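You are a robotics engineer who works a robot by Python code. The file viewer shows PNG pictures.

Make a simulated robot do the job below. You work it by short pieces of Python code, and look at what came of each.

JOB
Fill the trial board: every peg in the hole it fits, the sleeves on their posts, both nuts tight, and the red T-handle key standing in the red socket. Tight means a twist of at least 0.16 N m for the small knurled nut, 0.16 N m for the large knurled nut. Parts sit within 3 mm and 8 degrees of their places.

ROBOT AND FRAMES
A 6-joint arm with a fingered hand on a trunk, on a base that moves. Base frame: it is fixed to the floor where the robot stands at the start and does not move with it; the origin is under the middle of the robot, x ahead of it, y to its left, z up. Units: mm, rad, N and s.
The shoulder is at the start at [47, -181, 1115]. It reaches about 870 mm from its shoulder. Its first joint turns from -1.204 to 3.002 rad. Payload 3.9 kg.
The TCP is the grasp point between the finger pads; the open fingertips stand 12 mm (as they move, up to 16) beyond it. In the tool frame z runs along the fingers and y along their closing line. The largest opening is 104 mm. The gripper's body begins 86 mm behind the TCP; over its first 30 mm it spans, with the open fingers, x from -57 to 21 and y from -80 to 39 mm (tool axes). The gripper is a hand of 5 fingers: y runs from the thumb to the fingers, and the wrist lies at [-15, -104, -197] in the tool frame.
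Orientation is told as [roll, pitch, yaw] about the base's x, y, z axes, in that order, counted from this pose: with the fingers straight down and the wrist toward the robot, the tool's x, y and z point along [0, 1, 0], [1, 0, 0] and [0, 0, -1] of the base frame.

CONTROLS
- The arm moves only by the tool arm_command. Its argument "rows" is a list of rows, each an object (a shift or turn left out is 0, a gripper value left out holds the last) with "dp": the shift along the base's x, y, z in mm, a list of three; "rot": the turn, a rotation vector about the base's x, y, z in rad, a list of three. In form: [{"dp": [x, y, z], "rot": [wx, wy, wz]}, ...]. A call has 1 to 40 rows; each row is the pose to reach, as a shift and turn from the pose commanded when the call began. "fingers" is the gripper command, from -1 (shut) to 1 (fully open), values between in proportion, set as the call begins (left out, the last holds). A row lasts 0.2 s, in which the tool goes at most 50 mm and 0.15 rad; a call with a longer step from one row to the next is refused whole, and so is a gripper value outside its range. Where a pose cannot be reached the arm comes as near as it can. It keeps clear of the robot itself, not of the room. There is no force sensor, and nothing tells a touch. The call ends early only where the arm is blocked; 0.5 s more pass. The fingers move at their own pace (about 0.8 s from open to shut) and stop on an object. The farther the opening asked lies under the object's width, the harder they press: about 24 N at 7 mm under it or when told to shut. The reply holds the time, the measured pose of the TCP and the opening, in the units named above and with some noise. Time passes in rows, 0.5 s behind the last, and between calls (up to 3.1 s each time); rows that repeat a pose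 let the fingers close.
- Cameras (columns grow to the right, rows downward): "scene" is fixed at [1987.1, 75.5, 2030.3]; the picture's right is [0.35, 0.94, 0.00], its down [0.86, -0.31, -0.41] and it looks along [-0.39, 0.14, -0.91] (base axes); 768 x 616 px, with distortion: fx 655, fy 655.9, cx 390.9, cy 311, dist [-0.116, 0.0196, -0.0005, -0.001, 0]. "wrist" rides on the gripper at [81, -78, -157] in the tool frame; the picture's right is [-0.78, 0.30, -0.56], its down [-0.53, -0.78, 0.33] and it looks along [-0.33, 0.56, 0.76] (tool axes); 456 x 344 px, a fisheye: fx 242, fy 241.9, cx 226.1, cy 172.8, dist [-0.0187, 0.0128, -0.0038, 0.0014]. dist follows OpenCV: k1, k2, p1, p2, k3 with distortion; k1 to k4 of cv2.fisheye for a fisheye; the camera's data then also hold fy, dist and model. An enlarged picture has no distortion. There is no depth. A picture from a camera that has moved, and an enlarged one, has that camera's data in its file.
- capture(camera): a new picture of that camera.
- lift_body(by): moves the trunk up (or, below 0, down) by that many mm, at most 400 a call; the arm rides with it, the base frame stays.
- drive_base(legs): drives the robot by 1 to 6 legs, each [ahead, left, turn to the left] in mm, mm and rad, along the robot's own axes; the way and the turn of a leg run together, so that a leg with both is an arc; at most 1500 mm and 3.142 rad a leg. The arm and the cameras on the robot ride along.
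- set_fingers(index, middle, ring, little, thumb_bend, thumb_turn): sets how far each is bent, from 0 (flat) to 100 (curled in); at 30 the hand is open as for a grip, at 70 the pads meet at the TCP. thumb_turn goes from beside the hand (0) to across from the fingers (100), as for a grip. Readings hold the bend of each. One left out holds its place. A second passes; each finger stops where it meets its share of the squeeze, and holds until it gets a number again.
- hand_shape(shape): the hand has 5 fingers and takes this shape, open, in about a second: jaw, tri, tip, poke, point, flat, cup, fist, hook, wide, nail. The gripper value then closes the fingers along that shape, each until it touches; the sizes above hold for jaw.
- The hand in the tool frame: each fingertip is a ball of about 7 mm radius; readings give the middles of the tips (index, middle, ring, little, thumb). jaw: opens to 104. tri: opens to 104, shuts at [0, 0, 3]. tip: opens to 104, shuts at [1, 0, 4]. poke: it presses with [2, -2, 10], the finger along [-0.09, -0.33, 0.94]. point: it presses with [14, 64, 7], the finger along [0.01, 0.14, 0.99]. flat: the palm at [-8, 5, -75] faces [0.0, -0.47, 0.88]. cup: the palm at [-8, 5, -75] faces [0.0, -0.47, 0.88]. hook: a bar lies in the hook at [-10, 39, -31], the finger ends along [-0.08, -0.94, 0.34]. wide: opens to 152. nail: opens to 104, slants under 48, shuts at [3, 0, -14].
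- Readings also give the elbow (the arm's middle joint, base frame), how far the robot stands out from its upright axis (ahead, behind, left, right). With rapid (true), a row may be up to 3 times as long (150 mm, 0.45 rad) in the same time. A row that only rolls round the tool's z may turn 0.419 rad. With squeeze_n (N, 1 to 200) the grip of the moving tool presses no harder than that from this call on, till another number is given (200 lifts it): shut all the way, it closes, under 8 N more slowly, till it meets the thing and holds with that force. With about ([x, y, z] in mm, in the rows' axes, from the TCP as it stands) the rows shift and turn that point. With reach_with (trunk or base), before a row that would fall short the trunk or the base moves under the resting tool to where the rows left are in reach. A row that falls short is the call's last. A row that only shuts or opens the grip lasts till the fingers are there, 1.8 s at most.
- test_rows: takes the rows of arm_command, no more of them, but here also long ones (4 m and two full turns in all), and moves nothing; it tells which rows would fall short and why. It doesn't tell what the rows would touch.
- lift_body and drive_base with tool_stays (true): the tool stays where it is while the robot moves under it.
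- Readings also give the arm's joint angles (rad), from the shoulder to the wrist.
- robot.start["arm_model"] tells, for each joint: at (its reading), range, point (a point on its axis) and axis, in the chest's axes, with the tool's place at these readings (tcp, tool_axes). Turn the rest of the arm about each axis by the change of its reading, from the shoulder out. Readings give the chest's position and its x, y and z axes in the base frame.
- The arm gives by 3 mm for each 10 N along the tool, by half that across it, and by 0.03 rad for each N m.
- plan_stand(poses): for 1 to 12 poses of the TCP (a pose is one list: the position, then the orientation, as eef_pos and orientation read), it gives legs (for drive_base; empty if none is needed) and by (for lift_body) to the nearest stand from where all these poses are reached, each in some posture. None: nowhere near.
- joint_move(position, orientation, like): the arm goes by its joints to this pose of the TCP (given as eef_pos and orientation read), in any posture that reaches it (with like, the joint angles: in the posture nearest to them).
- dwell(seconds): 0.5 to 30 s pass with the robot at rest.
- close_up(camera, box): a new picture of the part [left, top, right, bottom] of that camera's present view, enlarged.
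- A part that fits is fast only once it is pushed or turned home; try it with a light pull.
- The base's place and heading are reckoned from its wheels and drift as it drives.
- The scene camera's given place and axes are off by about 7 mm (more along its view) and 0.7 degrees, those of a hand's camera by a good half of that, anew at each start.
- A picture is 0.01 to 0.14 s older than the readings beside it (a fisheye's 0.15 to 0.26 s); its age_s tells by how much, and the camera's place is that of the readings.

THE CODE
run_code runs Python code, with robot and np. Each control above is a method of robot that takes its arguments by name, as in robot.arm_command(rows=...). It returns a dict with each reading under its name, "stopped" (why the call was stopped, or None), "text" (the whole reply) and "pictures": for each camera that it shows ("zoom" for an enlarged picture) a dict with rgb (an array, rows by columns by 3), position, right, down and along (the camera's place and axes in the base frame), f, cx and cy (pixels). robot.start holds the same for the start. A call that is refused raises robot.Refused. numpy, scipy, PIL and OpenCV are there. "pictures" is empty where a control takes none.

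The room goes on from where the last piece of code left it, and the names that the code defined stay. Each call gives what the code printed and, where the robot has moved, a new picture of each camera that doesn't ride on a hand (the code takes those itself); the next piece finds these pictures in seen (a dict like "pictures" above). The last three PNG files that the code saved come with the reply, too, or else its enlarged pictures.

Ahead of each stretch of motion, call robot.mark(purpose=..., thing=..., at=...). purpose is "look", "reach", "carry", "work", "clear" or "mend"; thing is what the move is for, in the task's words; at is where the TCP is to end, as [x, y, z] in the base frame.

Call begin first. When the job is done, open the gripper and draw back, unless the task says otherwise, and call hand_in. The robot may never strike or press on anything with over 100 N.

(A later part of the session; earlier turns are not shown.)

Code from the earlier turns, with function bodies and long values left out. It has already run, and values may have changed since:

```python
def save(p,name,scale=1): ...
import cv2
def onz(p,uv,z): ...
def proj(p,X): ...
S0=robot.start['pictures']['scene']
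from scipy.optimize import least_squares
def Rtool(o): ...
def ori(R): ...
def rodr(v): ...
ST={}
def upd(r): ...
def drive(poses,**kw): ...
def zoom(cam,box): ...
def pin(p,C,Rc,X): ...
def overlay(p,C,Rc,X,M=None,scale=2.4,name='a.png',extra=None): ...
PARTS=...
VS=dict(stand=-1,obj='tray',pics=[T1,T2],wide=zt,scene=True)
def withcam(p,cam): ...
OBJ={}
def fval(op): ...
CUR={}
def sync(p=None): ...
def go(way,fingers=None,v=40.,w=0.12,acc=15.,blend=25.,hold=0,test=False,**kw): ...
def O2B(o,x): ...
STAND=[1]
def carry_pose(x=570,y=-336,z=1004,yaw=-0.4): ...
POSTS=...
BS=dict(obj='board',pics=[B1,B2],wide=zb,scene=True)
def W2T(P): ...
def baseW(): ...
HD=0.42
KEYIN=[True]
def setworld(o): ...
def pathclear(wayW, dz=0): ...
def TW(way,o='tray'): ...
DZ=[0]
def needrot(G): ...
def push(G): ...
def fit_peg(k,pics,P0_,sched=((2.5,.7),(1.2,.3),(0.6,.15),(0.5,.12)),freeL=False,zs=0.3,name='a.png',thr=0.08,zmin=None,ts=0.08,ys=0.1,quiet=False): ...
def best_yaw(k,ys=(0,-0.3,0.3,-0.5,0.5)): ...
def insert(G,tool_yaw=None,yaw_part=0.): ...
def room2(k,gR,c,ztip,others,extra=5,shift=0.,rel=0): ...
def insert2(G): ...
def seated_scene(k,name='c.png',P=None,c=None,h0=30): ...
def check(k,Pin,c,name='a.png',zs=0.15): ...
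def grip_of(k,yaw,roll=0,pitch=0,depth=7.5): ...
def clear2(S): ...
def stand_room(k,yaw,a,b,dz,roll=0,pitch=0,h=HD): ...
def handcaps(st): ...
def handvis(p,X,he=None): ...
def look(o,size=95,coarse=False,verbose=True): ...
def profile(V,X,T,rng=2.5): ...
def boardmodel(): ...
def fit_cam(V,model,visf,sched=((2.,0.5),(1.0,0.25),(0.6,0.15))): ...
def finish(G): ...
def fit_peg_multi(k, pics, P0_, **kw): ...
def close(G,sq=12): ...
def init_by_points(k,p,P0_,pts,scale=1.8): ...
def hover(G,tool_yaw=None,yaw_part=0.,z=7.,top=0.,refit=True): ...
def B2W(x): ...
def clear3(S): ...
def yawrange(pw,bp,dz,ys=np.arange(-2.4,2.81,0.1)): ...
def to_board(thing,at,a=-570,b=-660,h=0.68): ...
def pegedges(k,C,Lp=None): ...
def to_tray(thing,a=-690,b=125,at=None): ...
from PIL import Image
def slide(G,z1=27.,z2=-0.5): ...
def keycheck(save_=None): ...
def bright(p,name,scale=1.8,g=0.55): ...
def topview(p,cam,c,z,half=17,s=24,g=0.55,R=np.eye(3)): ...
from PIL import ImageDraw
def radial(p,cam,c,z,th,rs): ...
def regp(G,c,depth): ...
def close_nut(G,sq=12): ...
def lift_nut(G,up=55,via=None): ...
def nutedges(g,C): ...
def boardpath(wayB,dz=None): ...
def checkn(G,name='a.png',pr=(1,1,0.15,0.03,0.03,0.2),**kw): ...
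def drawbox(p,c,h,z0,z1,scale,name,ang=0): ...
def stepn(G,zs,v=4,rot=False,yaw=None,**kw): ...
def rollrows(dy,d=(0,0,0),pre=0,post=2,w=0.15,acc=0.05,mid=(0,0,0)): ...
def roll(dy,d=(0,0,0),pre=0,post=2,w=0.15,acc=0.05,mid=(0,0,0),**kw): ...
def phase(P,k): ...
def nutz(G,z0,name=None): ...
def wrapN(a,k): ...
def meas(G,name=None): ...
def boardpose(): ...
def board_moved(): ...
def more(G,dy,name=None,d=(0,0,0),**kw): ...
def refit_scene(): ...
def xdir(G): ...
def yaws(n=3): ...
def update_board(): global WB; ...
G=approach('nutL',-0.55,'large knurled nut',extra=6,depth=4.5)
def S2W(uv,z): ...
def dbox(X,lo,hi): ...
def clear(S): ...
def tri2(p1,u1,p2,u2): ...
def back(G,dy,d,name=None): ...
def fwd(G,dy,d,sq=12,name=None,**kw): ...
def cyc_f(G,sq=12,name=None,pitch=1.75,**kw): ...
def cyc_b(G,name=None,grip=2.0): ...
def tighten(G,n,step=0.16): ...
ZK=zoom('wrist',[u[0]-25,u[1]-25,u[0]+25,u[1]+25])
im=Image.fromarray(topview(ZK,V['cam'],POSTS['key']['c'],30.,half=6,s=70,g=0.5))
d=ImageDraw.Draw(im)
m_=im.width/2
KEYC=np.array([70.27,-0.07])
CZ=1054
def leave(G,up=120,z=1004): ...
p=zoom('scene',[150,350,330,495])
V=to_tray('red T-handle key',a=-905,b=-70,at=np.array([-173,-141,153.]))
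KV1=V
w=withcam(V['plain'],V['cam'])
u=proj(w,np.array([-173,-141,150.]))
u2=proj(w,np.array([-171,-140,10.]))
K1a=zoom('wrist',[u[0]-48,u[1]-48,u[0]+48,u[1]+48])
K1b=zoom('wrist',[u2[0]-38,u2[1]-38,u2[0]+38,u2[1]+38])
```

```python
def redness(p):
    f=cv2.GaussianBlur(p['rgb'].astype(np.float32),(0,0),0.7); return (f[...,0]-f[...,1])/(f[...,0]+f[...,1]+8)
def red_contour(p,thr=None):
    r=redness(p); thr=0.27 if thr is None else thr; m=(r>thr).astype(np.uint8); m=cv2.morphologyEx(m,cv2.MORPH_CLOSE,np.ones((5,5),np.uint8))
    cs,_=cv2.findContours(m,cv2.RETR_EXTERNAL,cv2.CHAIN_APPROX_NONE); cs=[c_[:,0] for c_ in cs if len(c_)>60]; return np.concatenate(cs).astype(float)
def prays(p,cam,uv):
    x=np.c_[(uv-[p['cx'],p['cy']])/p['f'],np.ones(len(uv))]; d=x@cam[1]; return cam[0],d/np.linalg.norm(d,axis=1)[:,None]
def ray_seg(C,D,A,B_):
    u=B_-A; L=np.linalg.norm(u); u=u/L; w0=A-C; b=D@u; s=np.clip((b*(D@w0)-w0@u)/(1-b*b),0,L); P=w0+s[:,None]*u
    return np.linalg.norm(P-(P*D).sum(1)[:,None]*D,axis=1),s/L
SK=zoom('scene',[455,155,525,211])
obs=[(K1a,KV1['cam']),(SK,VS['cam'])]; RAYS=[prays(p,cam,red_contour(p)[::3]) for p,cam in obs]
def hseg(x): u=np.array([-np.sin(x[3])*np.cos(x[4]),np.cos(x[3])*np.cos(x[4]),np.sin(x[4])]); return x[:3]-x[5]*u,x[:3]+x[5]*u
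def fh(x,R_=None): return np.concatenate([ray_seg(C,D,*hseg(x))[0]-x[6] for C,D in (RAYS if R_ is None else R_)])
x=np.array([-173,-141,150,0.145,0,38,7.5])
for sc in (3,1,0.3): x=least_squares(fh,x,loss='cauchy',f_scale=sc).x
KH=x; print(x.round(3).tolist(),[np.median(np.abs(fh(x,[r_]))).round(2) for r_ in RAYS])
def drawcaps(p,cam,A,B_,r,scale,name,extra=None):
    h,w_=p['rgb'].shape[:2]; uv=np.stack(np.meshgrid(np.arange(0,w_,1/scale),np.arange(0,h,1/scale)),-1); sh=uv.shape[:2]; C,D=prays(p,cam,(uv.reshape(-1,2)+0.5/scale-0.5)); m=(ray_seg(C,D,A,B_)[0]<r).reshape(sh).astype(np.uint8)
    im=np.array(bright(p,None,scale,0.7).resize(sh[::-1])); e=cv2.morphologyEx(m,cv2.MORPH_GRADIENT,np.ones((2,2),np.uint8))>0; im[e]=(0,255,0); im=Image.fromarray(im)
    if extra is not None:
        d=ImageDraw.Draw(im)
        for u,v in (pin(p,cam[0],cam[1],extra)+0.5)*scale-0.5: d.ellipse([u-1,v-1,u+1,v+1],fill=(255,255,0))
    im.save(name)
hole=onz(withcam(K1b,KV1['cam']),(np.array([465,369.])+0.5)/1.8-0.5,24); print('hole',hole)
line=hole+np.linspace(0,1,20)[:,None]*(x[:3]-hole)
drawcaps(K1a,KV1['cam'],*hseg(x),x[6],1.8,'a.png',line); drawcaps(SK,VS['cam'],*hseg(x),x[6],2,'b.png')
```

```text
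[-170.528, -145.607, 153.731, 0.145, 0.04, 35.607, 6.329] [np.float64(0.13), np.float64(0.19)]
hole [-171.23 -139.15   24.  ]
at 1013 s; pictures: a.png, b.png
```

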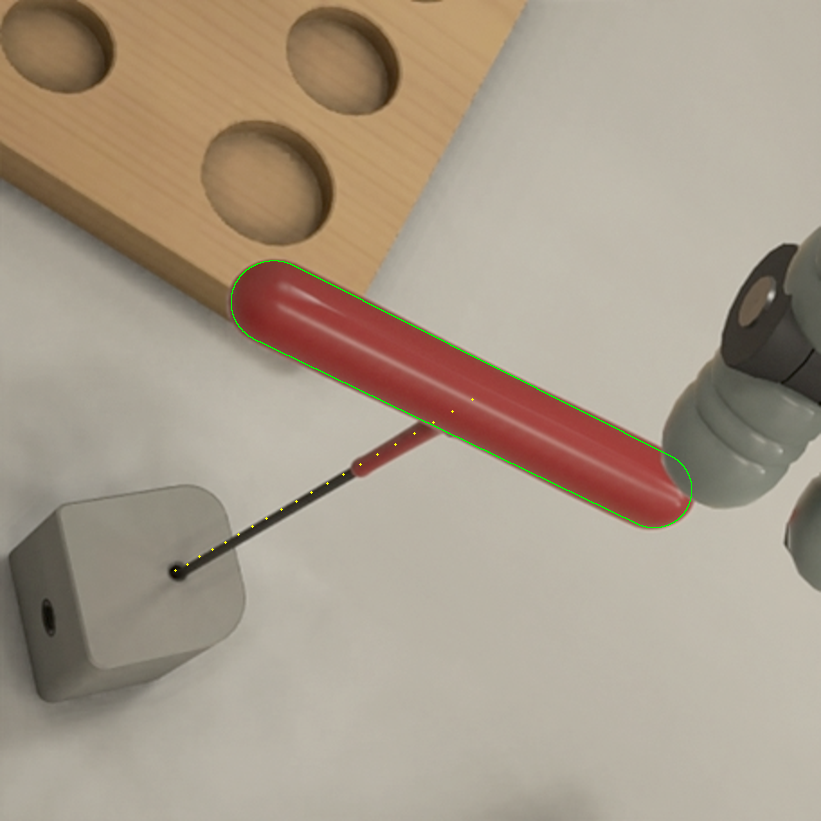

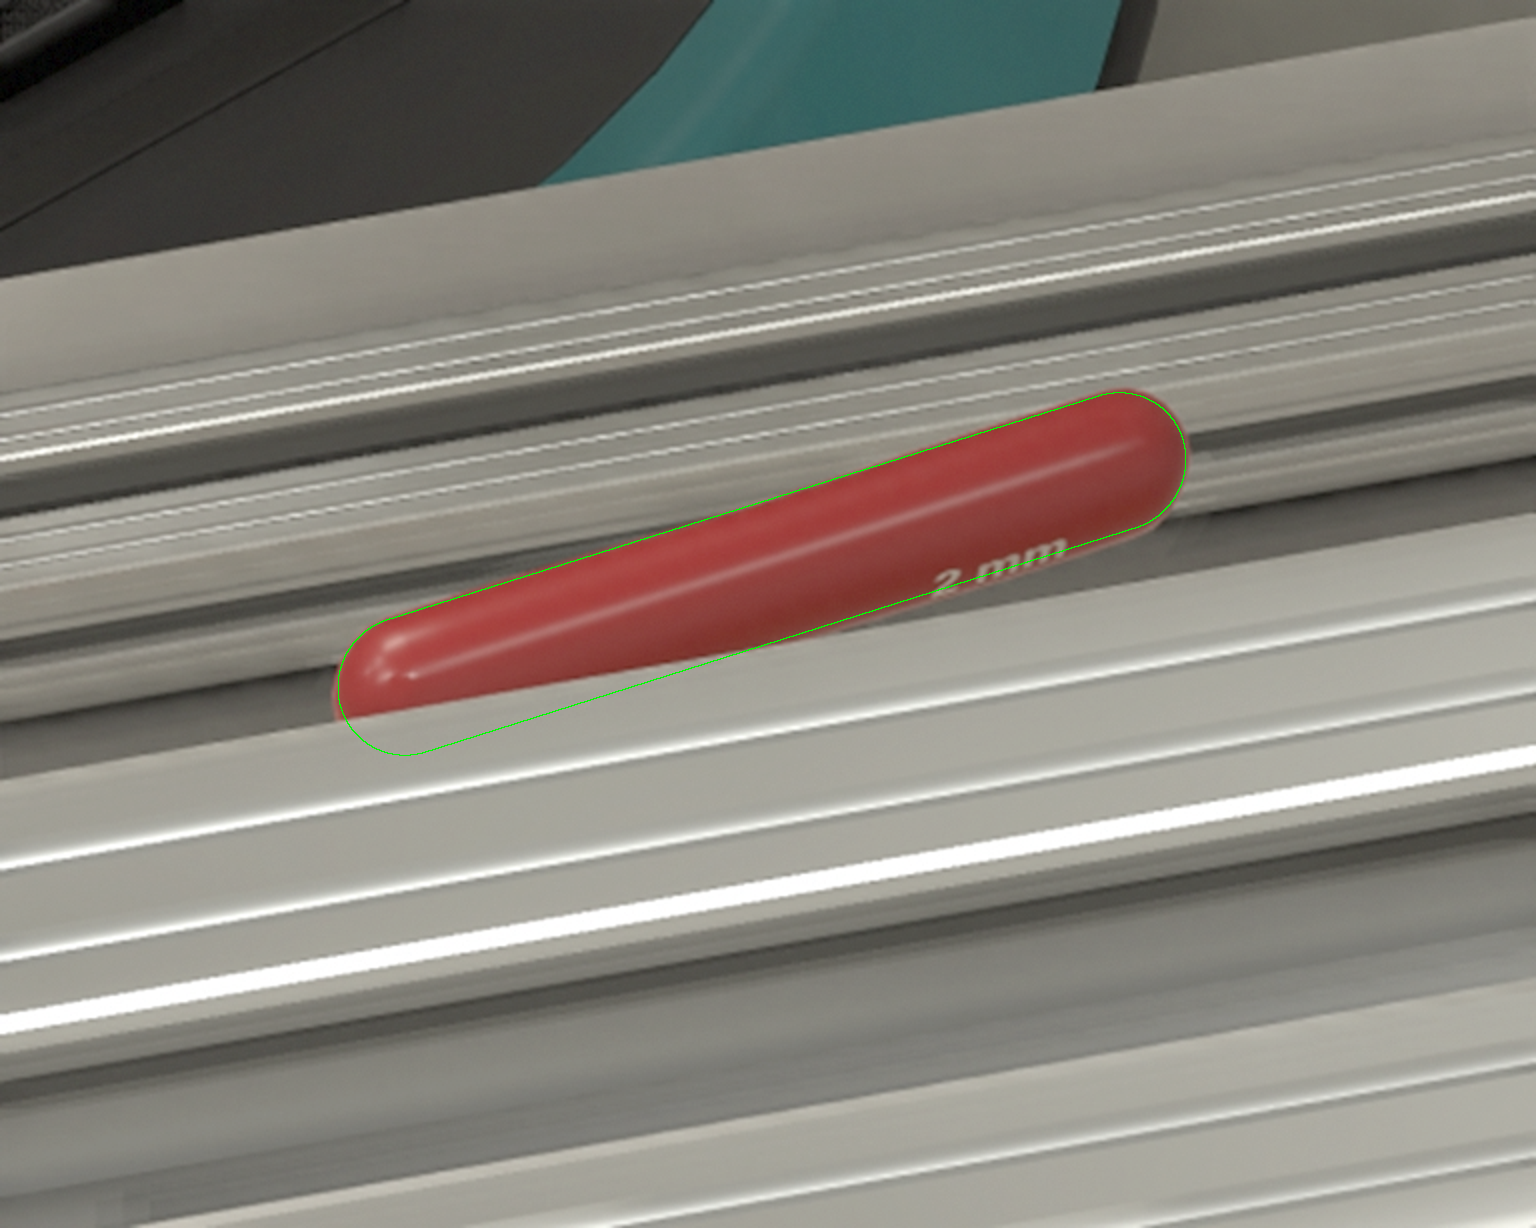

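```python
KEYIN[0]=False
def keyR(x,hole):
    A,B_=hseg(x); ux=(B_-A)/np.linalg.norm(B_-A); uz=hole-x[:3]; uz/=np.linalg.norm(uz); ux=ux-(ux@uz)*uz; ux/=np.linalg.norm(ux); return np.c_[ux,np.cross(uz,ux),uz]
gR=keyR(KH,hole); gp=KH[:3]-gR@[0,0.3,3.0]; print(gp,ori(gR))
way=[(gp-gR@[0,0,55],gR),(gp-gR@[0,0,28],gR)]
print(pathclear(way+[(gp,gR)],DZ[0])); txt=go(TW(way+[(gp,gR),(gp+[0,0,60],gR),(gp+[-30,0,100],Rtool([0,0,0.05]))]),test=True)['text']; print(txt[:80]); assert txt.startswith('every')
robot.mark(purpose='reach',thing='red T-handle key',at=[float(a) for a in O2B('tray',gp)])
go(TW(way),fingers=fval(30),v=30,acc=8,hold=2); KV2=V=look('tray')
KBOX=[150,160,275,285]; K2a=zoom('wrist',KBOX)
RAYS.append(prays(K2a,V['cam'],red_contour(K2a)[::2])); x=KH
for sc in (2,1,0.3): x=least_squares(fh,x,loss='cauchy',f_scale=sc).x
print(x.round(3).tolist(),[np.median(np.abs(fh(x,[r_]))).round(2) for r_ in RAYS]); KH2=x
line=hole+np.linspace(0,1,20)[:,None]*(x[:3]-hole); drawcaps(K2a,V['cam'],*hseg(x),x[6],1.8,'a.png',line); save(V['plain'],'b.png',2)
```

```text
[-170.81 -145.8   156.73] [ 0.05 -0.    0.15]
((155.0, 'table'), np.False_)
every row is in reach
fingertips at the last pose, as now bent (base frame): [[1
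tray n 1064 res 0.24 tool [-169.74 -146.43  184.36] [0.05, 0.001, 0.143] | obj [1449.79  870.44  793.96] [0.0001, 0.0002, -0.0626]
[-170.558, -145.635, 153.889, 0.144, 0.041, 35.699, 6.203] [np.float64(0.19), np.float64(0.19), np.float64(0.2)]
at 1015 s; pictures: scene, a.png, b.png
```

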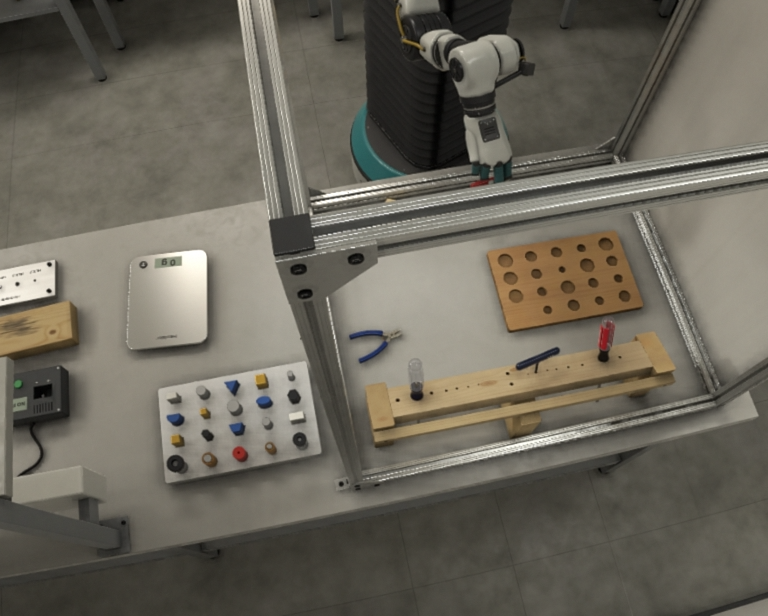

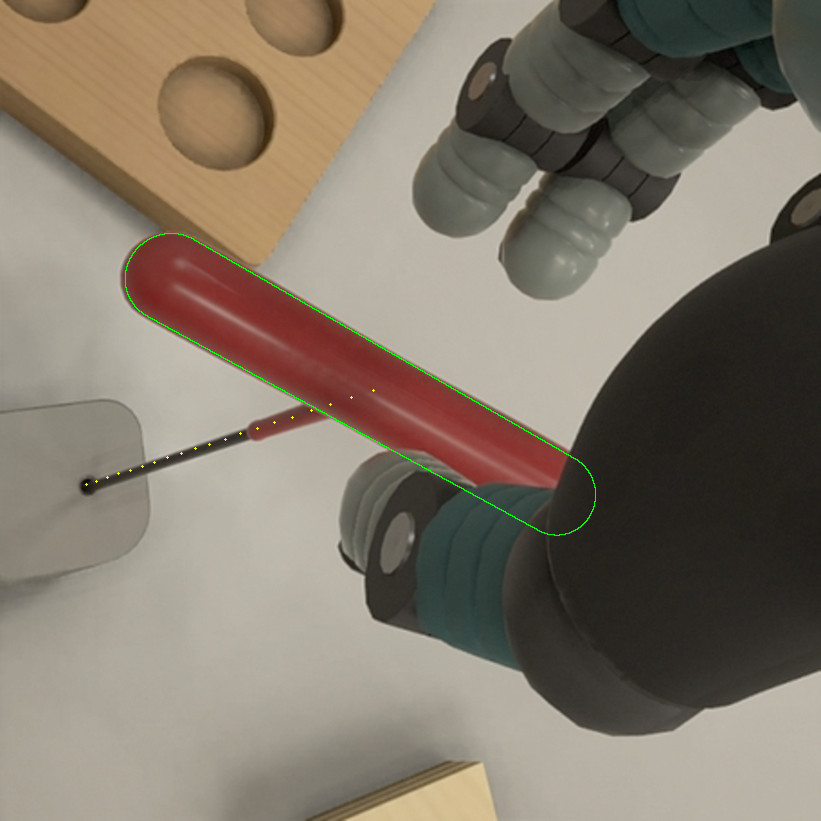

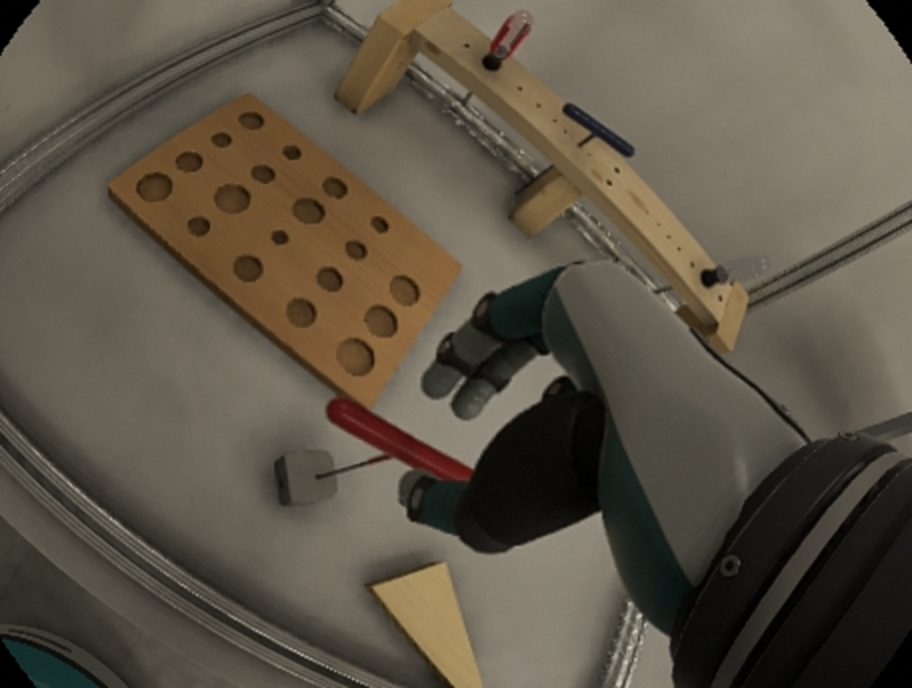

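```python
KH=KH2; gR=keyR(KH,hole); gp=KH[:3]-gR@[0,0.3,3.0]
go(TW([(gp,gR)]),v=10,acc=5,hold=2); V=look('tray'); print('want',gp); KV3=V; K3a=zoom('wrist',KBOX)
err=np.linalg.norm(V['tool'][0]-gp)
go(TW([(gp,gR)]) if err>0.8 else [(CUR['p'],None)],fingers=-1,squeeze_n=12,hold=4); KV4=V=look('tray'); K4a=zoom('wrist',KBOX)
print(ST['opening'],np.array(ST['fingertips'])[[0,1,4]].ravel())
x=KH; line=hole+np.linspace(0,1,20)[:,None]*(x[:3]-hole); drawcaps(K4a,V['cam'],*hseg(x),x[6],1.8,'a.png',line)
```

```text
tray n 1062 res 0.26 tool [-169.54 -146.66  156.38] [0.05, 0.001, 0.144] | obj [1451.17  869.23  794.65] [-0.0009, -0.0002, -0.0633]
want [-170.84 -145.83  156.89]
tray n 1059 res 0.26 tool [-170.46 -145.81  155.99] [0.049, -0.007, 0.144] | obj [1449.61  869.64  795.21] [0.0004, 0.0008, -0.0625]
9.6 [  9.1  11.2   3.7  -9.    9.4   3.9   0.4 -11.1   2. ]
at 1018 s; pictures: scene, a.png
```

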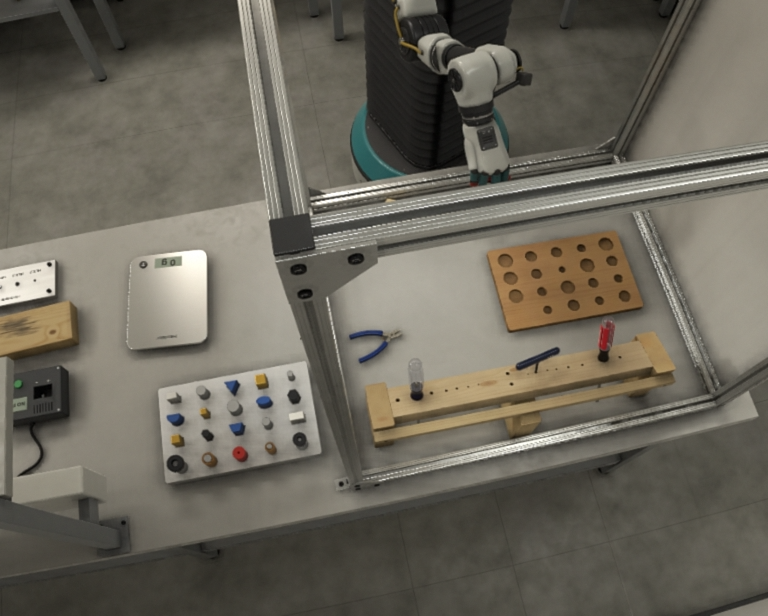

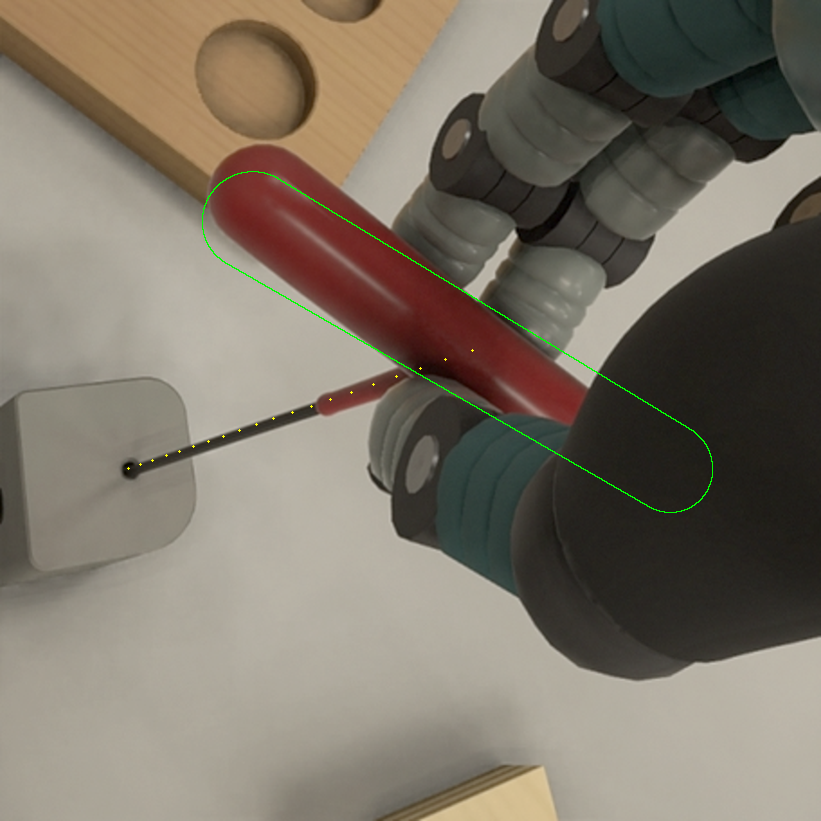

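```python
robot.mark(purpose='carry',thing='red T-handle key',at=[float(x) for x in O2B('board',np.r_[KEYC,170])])
ST['held']=(3,160); up=-(OBJ['tray'][1]@gR)[:,2]
go([(CUR['p']+up*12,None)],v=5,acc=2.5,hold=2); KV5=V=look('tray'); K5a=zoom('wrist',[130,160,255,285]); print(ST['opening'],np.array(ST['fingertips'])[[0,1,4]].ravel())
x=KH.copy(); x[:3]+=-gR[:,2]*12; line=np.r_[hole[None],hole+np.linspace(0,1,20)[:,None]*(x[:3]-hole)]; drawcaps(K5a,V['cam'],*hseg(x),x[6],1.8,'a.png',line)
```

```text
tray n 1052 res 0.25 tool [-171.22 -146.18  169.39] [0.048, -0.007, 0.143] | obj [1450.3   870.58  793.39] [-0.0007, -0.0015, -0.0631]
8.6 [  7.6  12.5   3.7  -9.    9.4   3.9  -0.3 -11.6   2.9]
at 1019 s; pictures: scene, a.png
```

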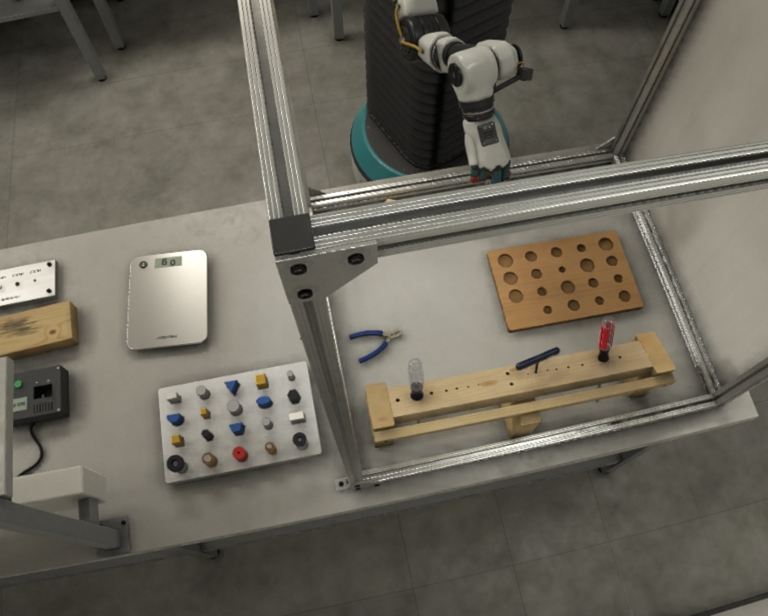

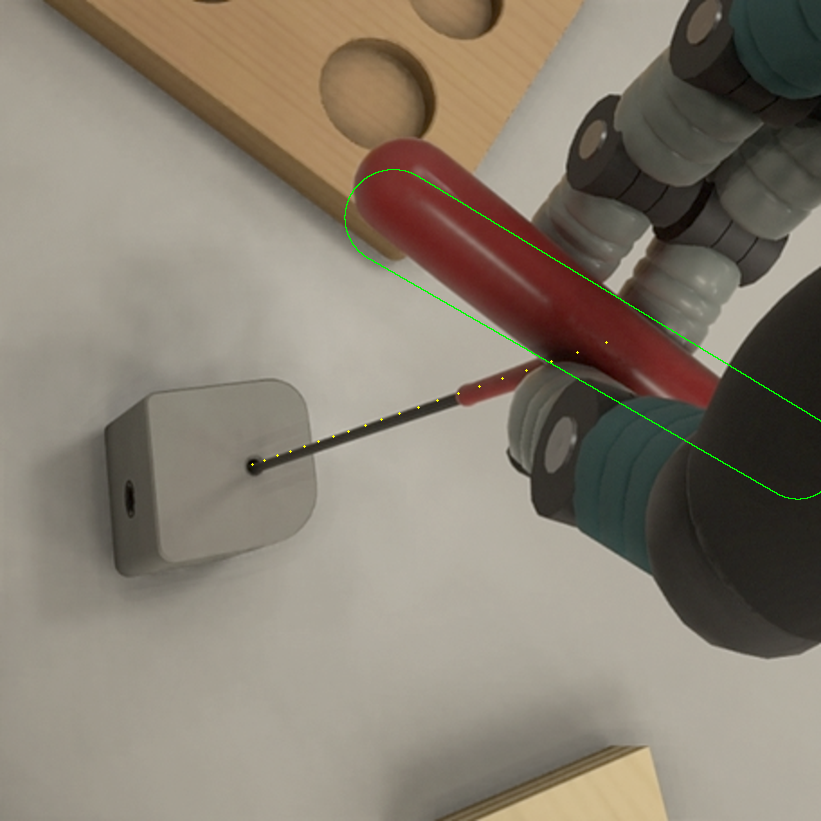

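```python
cp,cR=carry_pose(x=590,z=1045); way=[(CUR['p']+up*50,None),(cp,cR)]
txt=go(way,test=True)['text']; print(txt[:60]); assert txt.startswith('every')
go(way,v=16,acc=4,blend=12,hold=2); KV6=V=look('tray'); K6a=zoom('wrist',[130,160,255,285]); print(ST['opening'],np.array(ST['fingertips'])[[0,1,4]].ravel(),ST['joint angles'])
bright(K6a,'a.png',1.8,0.7); save(V['plain'],'b.png',2)
K6s=zoom('scene',[440,90,560,215]); save(K6s,'c.png',1.3)
```

```text
every row is in reach
fingertips at the last pose, as now be
tray n 1064 res 0.26 tool [-221.63 -147.05  251.21] [0.005, 0.001, 0.009] | obj [1449.87  868.35  794.13] [-0.0022, 0.0001, -0.065]
8.6 [  7.6  12.5   3.7  -9.    9.4   3.9  -0.3 -11.6   2.9] [0.923, 0.194, 0.0, 1.637, -0.052, -1.883, 0.267]
at 1022 s; pictures: scene, a.png, b.png, c.png
```

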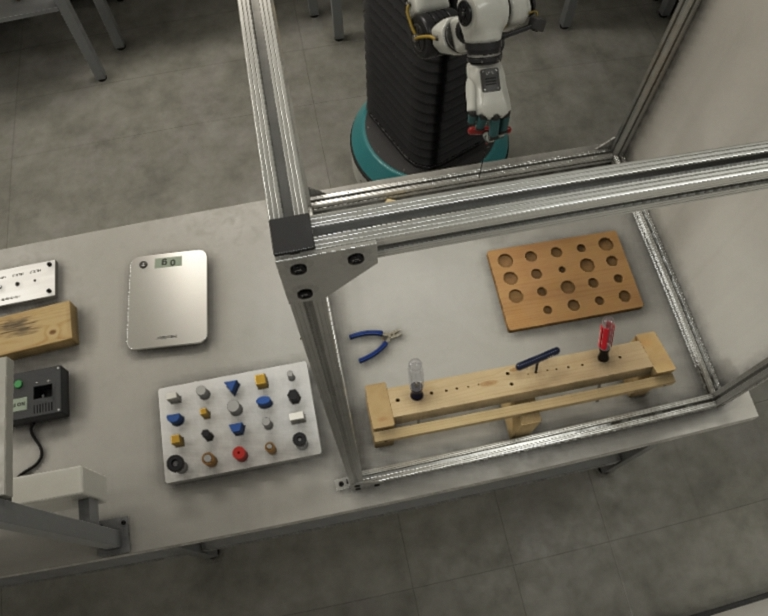

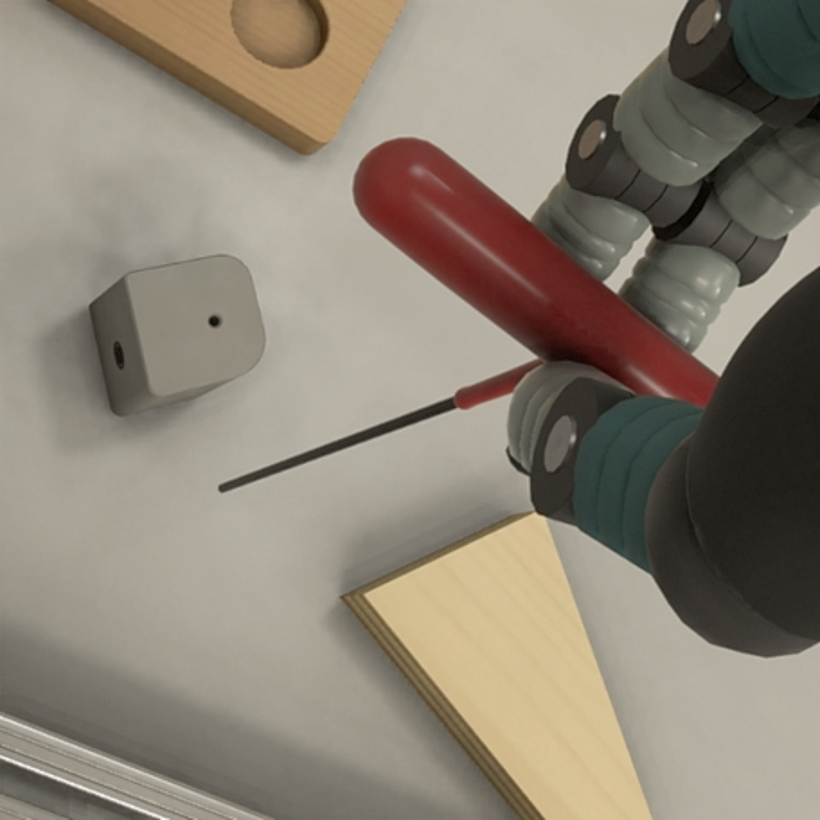

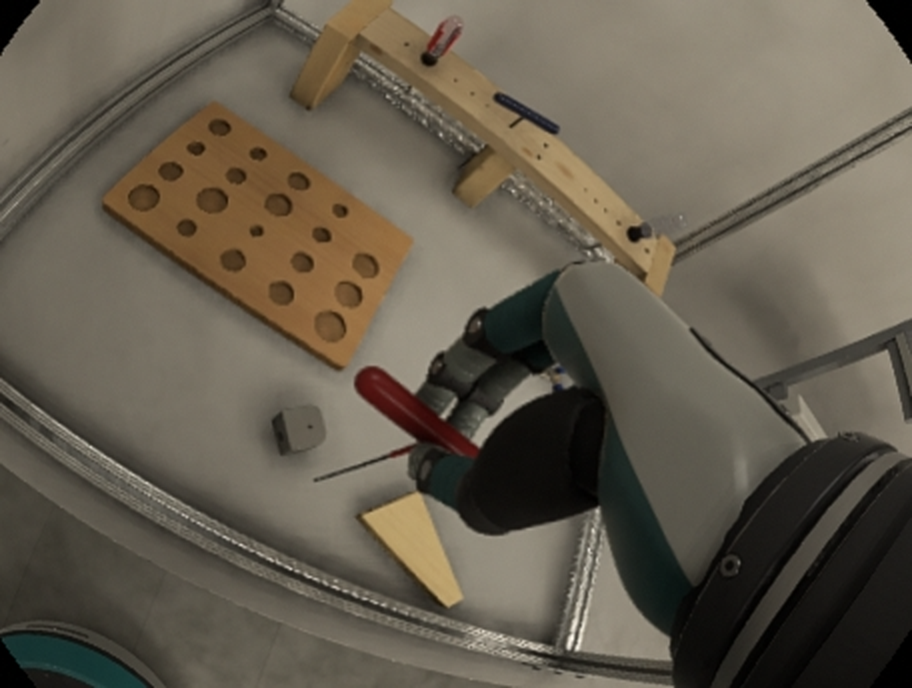

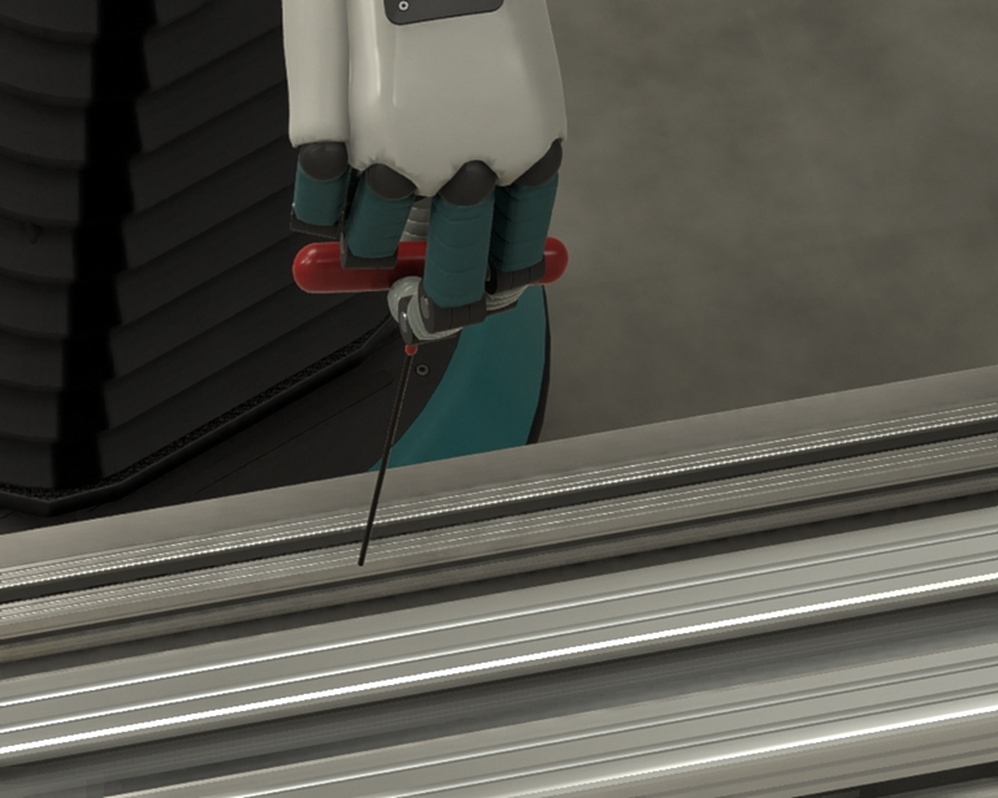

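```python
def px(u,s): return (np.array(u,float)+0.5)/s-0.5
V=KV6; t,R=V['tool']; w_=withcam(K6a,V['cam']); s_=withcam(K6s,VS['cam'])
for nm,uw,us in (('tip',(222,489),(361,564)),('neck',(461,399),(411,350))):
    X,e=tri2(w_,px(uw,1.8),s_,px(us,1.3)); print(nm,X,round(e,2),'tool',R.T@(X-t))
    if nm=='tip': TIP=R.T@(X-t)
    else: NECK=R.T@(X-t)
RR=[prays(K6a,V['cam'],red_contour(K6a)[::2]),prays(K6s,VS['cam'],red_contour(K6s)[::2])]
x0=np.r_[t+R@[0,0,3],-0.15,0.]
for sc in (2,1,0.3): x0=least_squares(lambda y:fh(np.r_[y,KH[5:]],RR),x0,loss='cauchy',f_scale=sc).x
HC=R.T@(x0[:3]-t); print('handle',HC,x0[3:],'length',np.linalg.norm(TIP-HC),'dir',((TIP-HC)/np.linalg.norm(TIP-HC)).round(3).tolist(),((TIP-NECK)/np.linalg.norm(TIP-NECK)).round(3).tolist())
drawcaps(K6a,V['cam'],*hseg(np.r_[x0,KH[5:]]),KH[6],1.8,'a.png',t+(HC+np.linspace(0,1,20)[:,None]*(TIP-HC))@R.T)
```

```text
tip [-225.27 -146.58   89.42] 0.4 tool [ -0.31  -3.51 161.8 ]
neck [-223.18 -146.24  206.78] 0.19 tool [ 0.6  -1.51 44.44]
handle [ 0.52 -0.64  1.79] [-0.13  0.  ] length 160.03335608362 dir [-0.005, -0.018, 1.0] [-0.008, -0.017, 1.0]
at 1022 s; pictures: a.png
```

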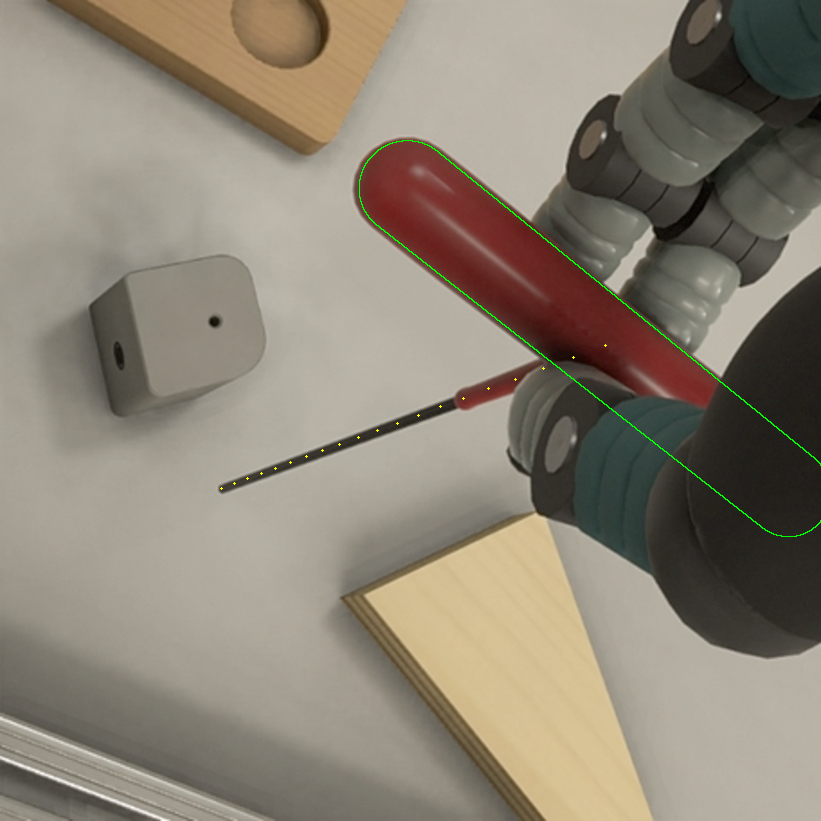

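```python
robot.mark(purpose='carry',thing='red T-handle key',at=[float(x) for x in O2B('board',np.r_[KEYC,170])])
b_=-680
drive([W2T((-1100,-130,HD)),W2T((-1100,b_,HD)),W2T((-760,b_,HD)),W2T((-568,b_,0.66))]); upd(robot.dwell(seconds=0.5)); STAND[0]+=1
V=look('board',coarse=True,size=90); setworld('board'); print('base',baseW()); KV7=V
K7a=zoom('wrist',[130,160,255,285]); bright(K7a,'a.png',1.8,0.7)
tB,RB=OBJ['board']; tT,RTt=OBJ['tray']
for yaw in (0,0.15,0.3):
    R=Rtool([0,0,yaw]); print(yaw,go(TW([(np.r_[KEYC,225],R),(np.r_[KEYC,160],R)],'board'),test=True)['text'][:100],boardpath([(np.r_[KEYC,225],R)]))
```

```text
coarse board score 0.239 [ 0.    6.   -1.33]
board n 372 res 0.08 tool [-84.24 126.7  242.4 ] [0.002, 0.002, 0.235] | obj [1594.96  138.54  803.41] [0.0018, -0.0, -0.0457]
base [-577.91 -686.7     0.66]
0 every row is in reach
fingertips at the last pose, as now bent (base frame): [[1679.0, -122.0, 959.0 ((142.0, 'posts'), np.False_)
0.15 every row is in reach
fingertips at the last pose, as now bent (base frame): [[1678.0, -121.0, 959.0 ((139.0, 'posts'), np.False_)
0.3 every row is in reach
fingertips at the last pose, as now bent (base frame): [[1677.0, -119.0, 959.0 ((136.0, 'posts'), np.False_)
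at 1032 s; pictures: scene, a.png
```

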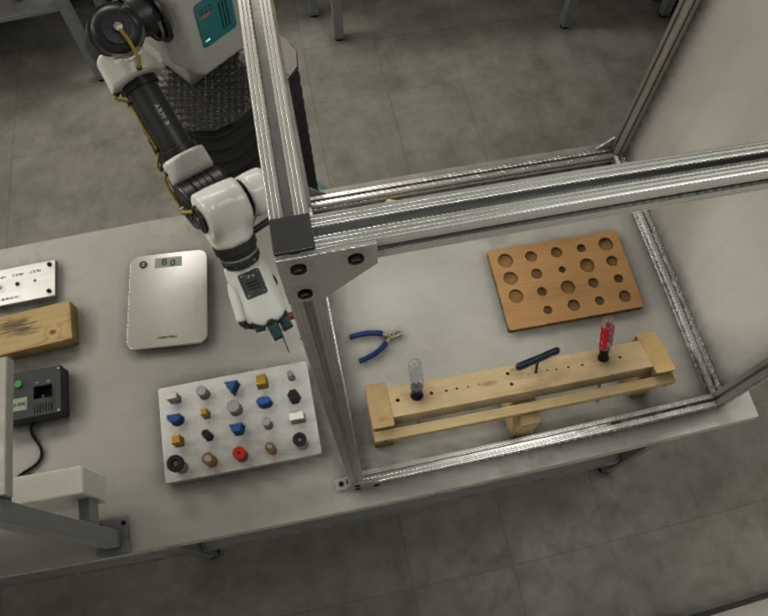

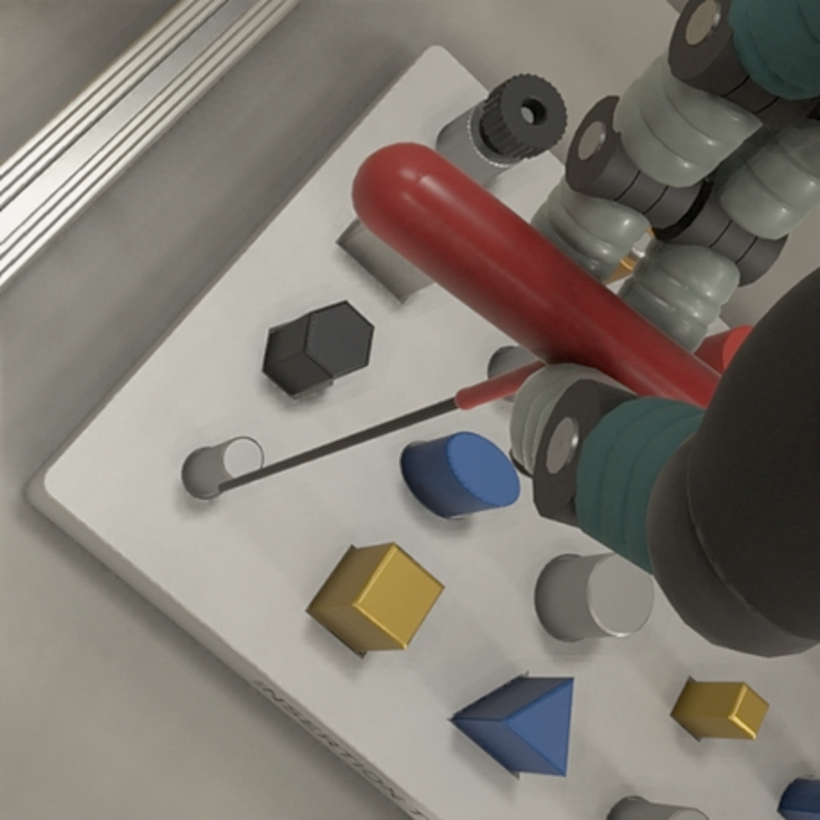

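```python
def keypose(z,yaw=0.15,c=None):
    d=(TIP-HC)/np.linalg.norm(TIP-HC); R0_=Rtool([0,0,yaw]); v=R0_@d; ax=np.cross(v,[0,0,-1.]); R=rodr(ax)@R0_
    return np.r_[KEYC if c is None else c,z]-R@TIP,R
pp,pR=keypose(38.)
go(TW([(pp+[0,0,24],pR),(pp,None)],'board'),v=30,acc=6,hold=3)
def keylook():
    V=look('board',verbose=False); t,R=V['tool']; tip=t+R@TIP; print('tool',t,ori(R).round(3).tolist(),'res %.2f'%V['res'],'tip by the old grip',(tip-np.r_[KEYC,30]).round(2))
    w=withcam(V['plain'],V['cam']); u=proj(w,np.r_[KEYC,34]); a=zoom('wrist',[u[0]-22,u[1]-22,u[0]+22,u[1]+22])
    u=proj(withcam(S0,BS['cam']),np.r_[KEYC,36]); s=zoom('scene',[u[0]-25,u[1]-20,u[0]+25,u[1]+20])
    X=np.array([tip,np.r_[KEYC,30]]); overlay(a,*V['cam'],X,scale=1.8,name='a.png'); overlay(s,*BS['cam'],X,scale=1.2,name='b.png'); return V,a,s
KV8,K8a,K8s=keylook()
```

```text
tool [ 69.07  -2.76 200.78] [0.006, -0.023, 0.152] res 0.06 tip by the old grip [-1.08 -2.08  8.94]
at 1035 s; pictures: scene, a.png, b.png
```

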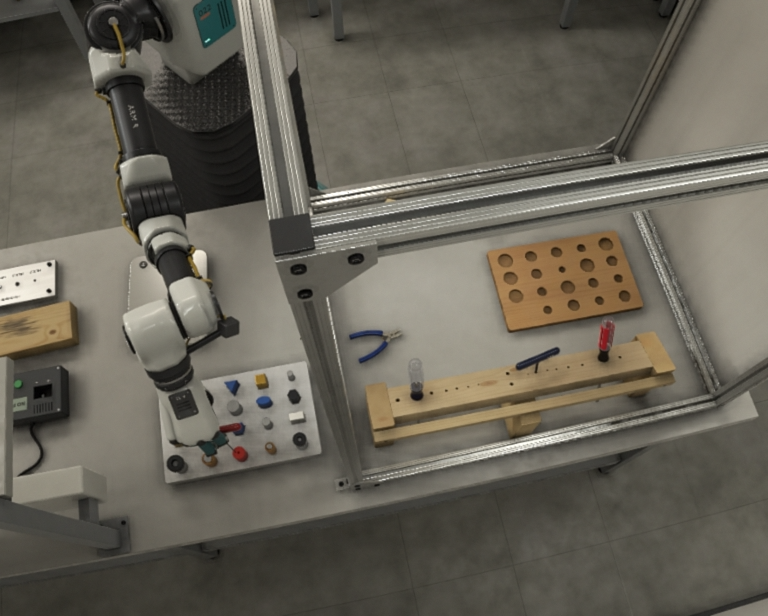

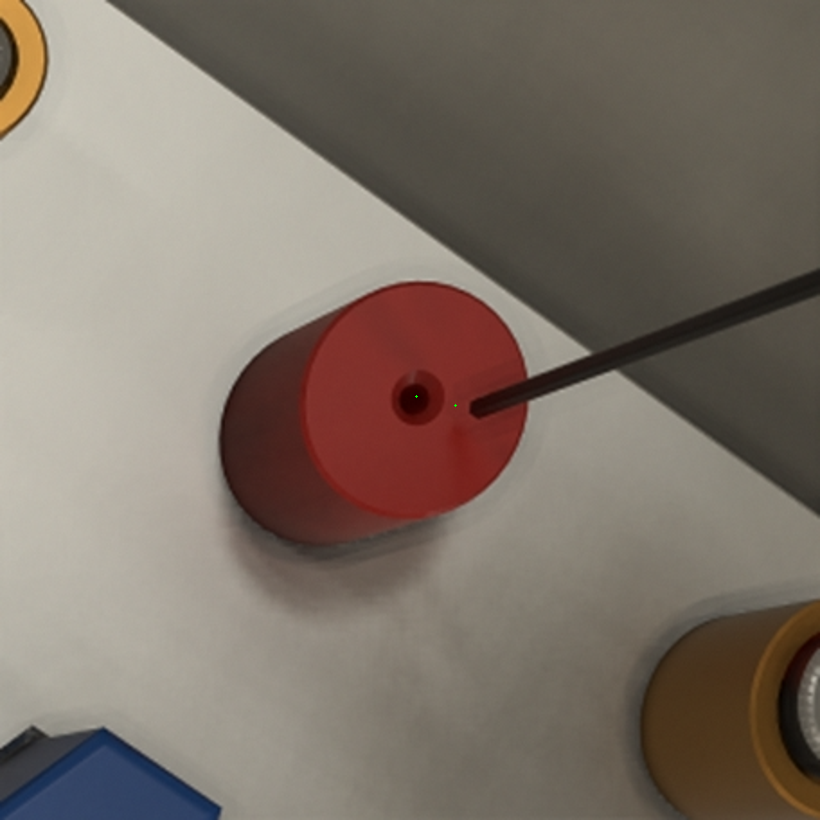

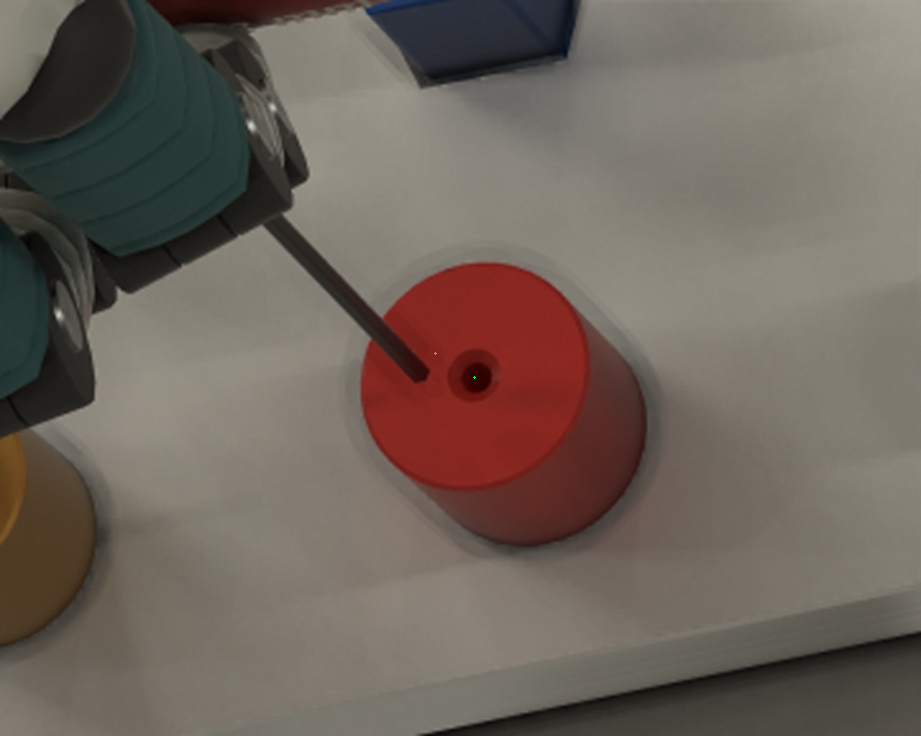

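```python
def keytri(V,a,s,uw,us,hw,hs):
    global TIP
    w_=withcam(a,V['cam']); s_=withcam(s,BS['cam']); X,e=tri2(w_,px(uw,1.8),s_,px(us,1.2)); H,e2=tri2(w_,px(hw,1.8),s_,px(hs,1.2))
    off=X-H; t,R=V['tool']; TIP=R.T@(np.r_[KEYC,30]+off-t); print('hole',H,round(e2,2),'tip-hole',off,round(e,2),'TIP in tool',TIP); return off
off=keytri(KV8,K8a,K8s,(477,408),(420,374),(418,397),(474,375))
```

```text
hole [70.11 -0.05 30.61] 0.14 tip-hole [ 0.49 -4.27  7.05] 0.29 TIP in tool [ -2.72  -2.33 163.7 ]
at 1035 s; pictures: none, as the robot has not moved
```

```python
pp,pR=keypose(32.5,yaw=0.152)
go(TW([(pp,pR)],'board'),v=4,acc=2,hold=3); KV9,K9a,K9s=keylook()
```

```text
tool [ 70.84   0.06 196.07] [0.017, -0.014, 0.152] res 0.05 tip by the old grip [0.54 0.17 2.33]
at 1037 s; pictures: scene, a.png, b.png
```

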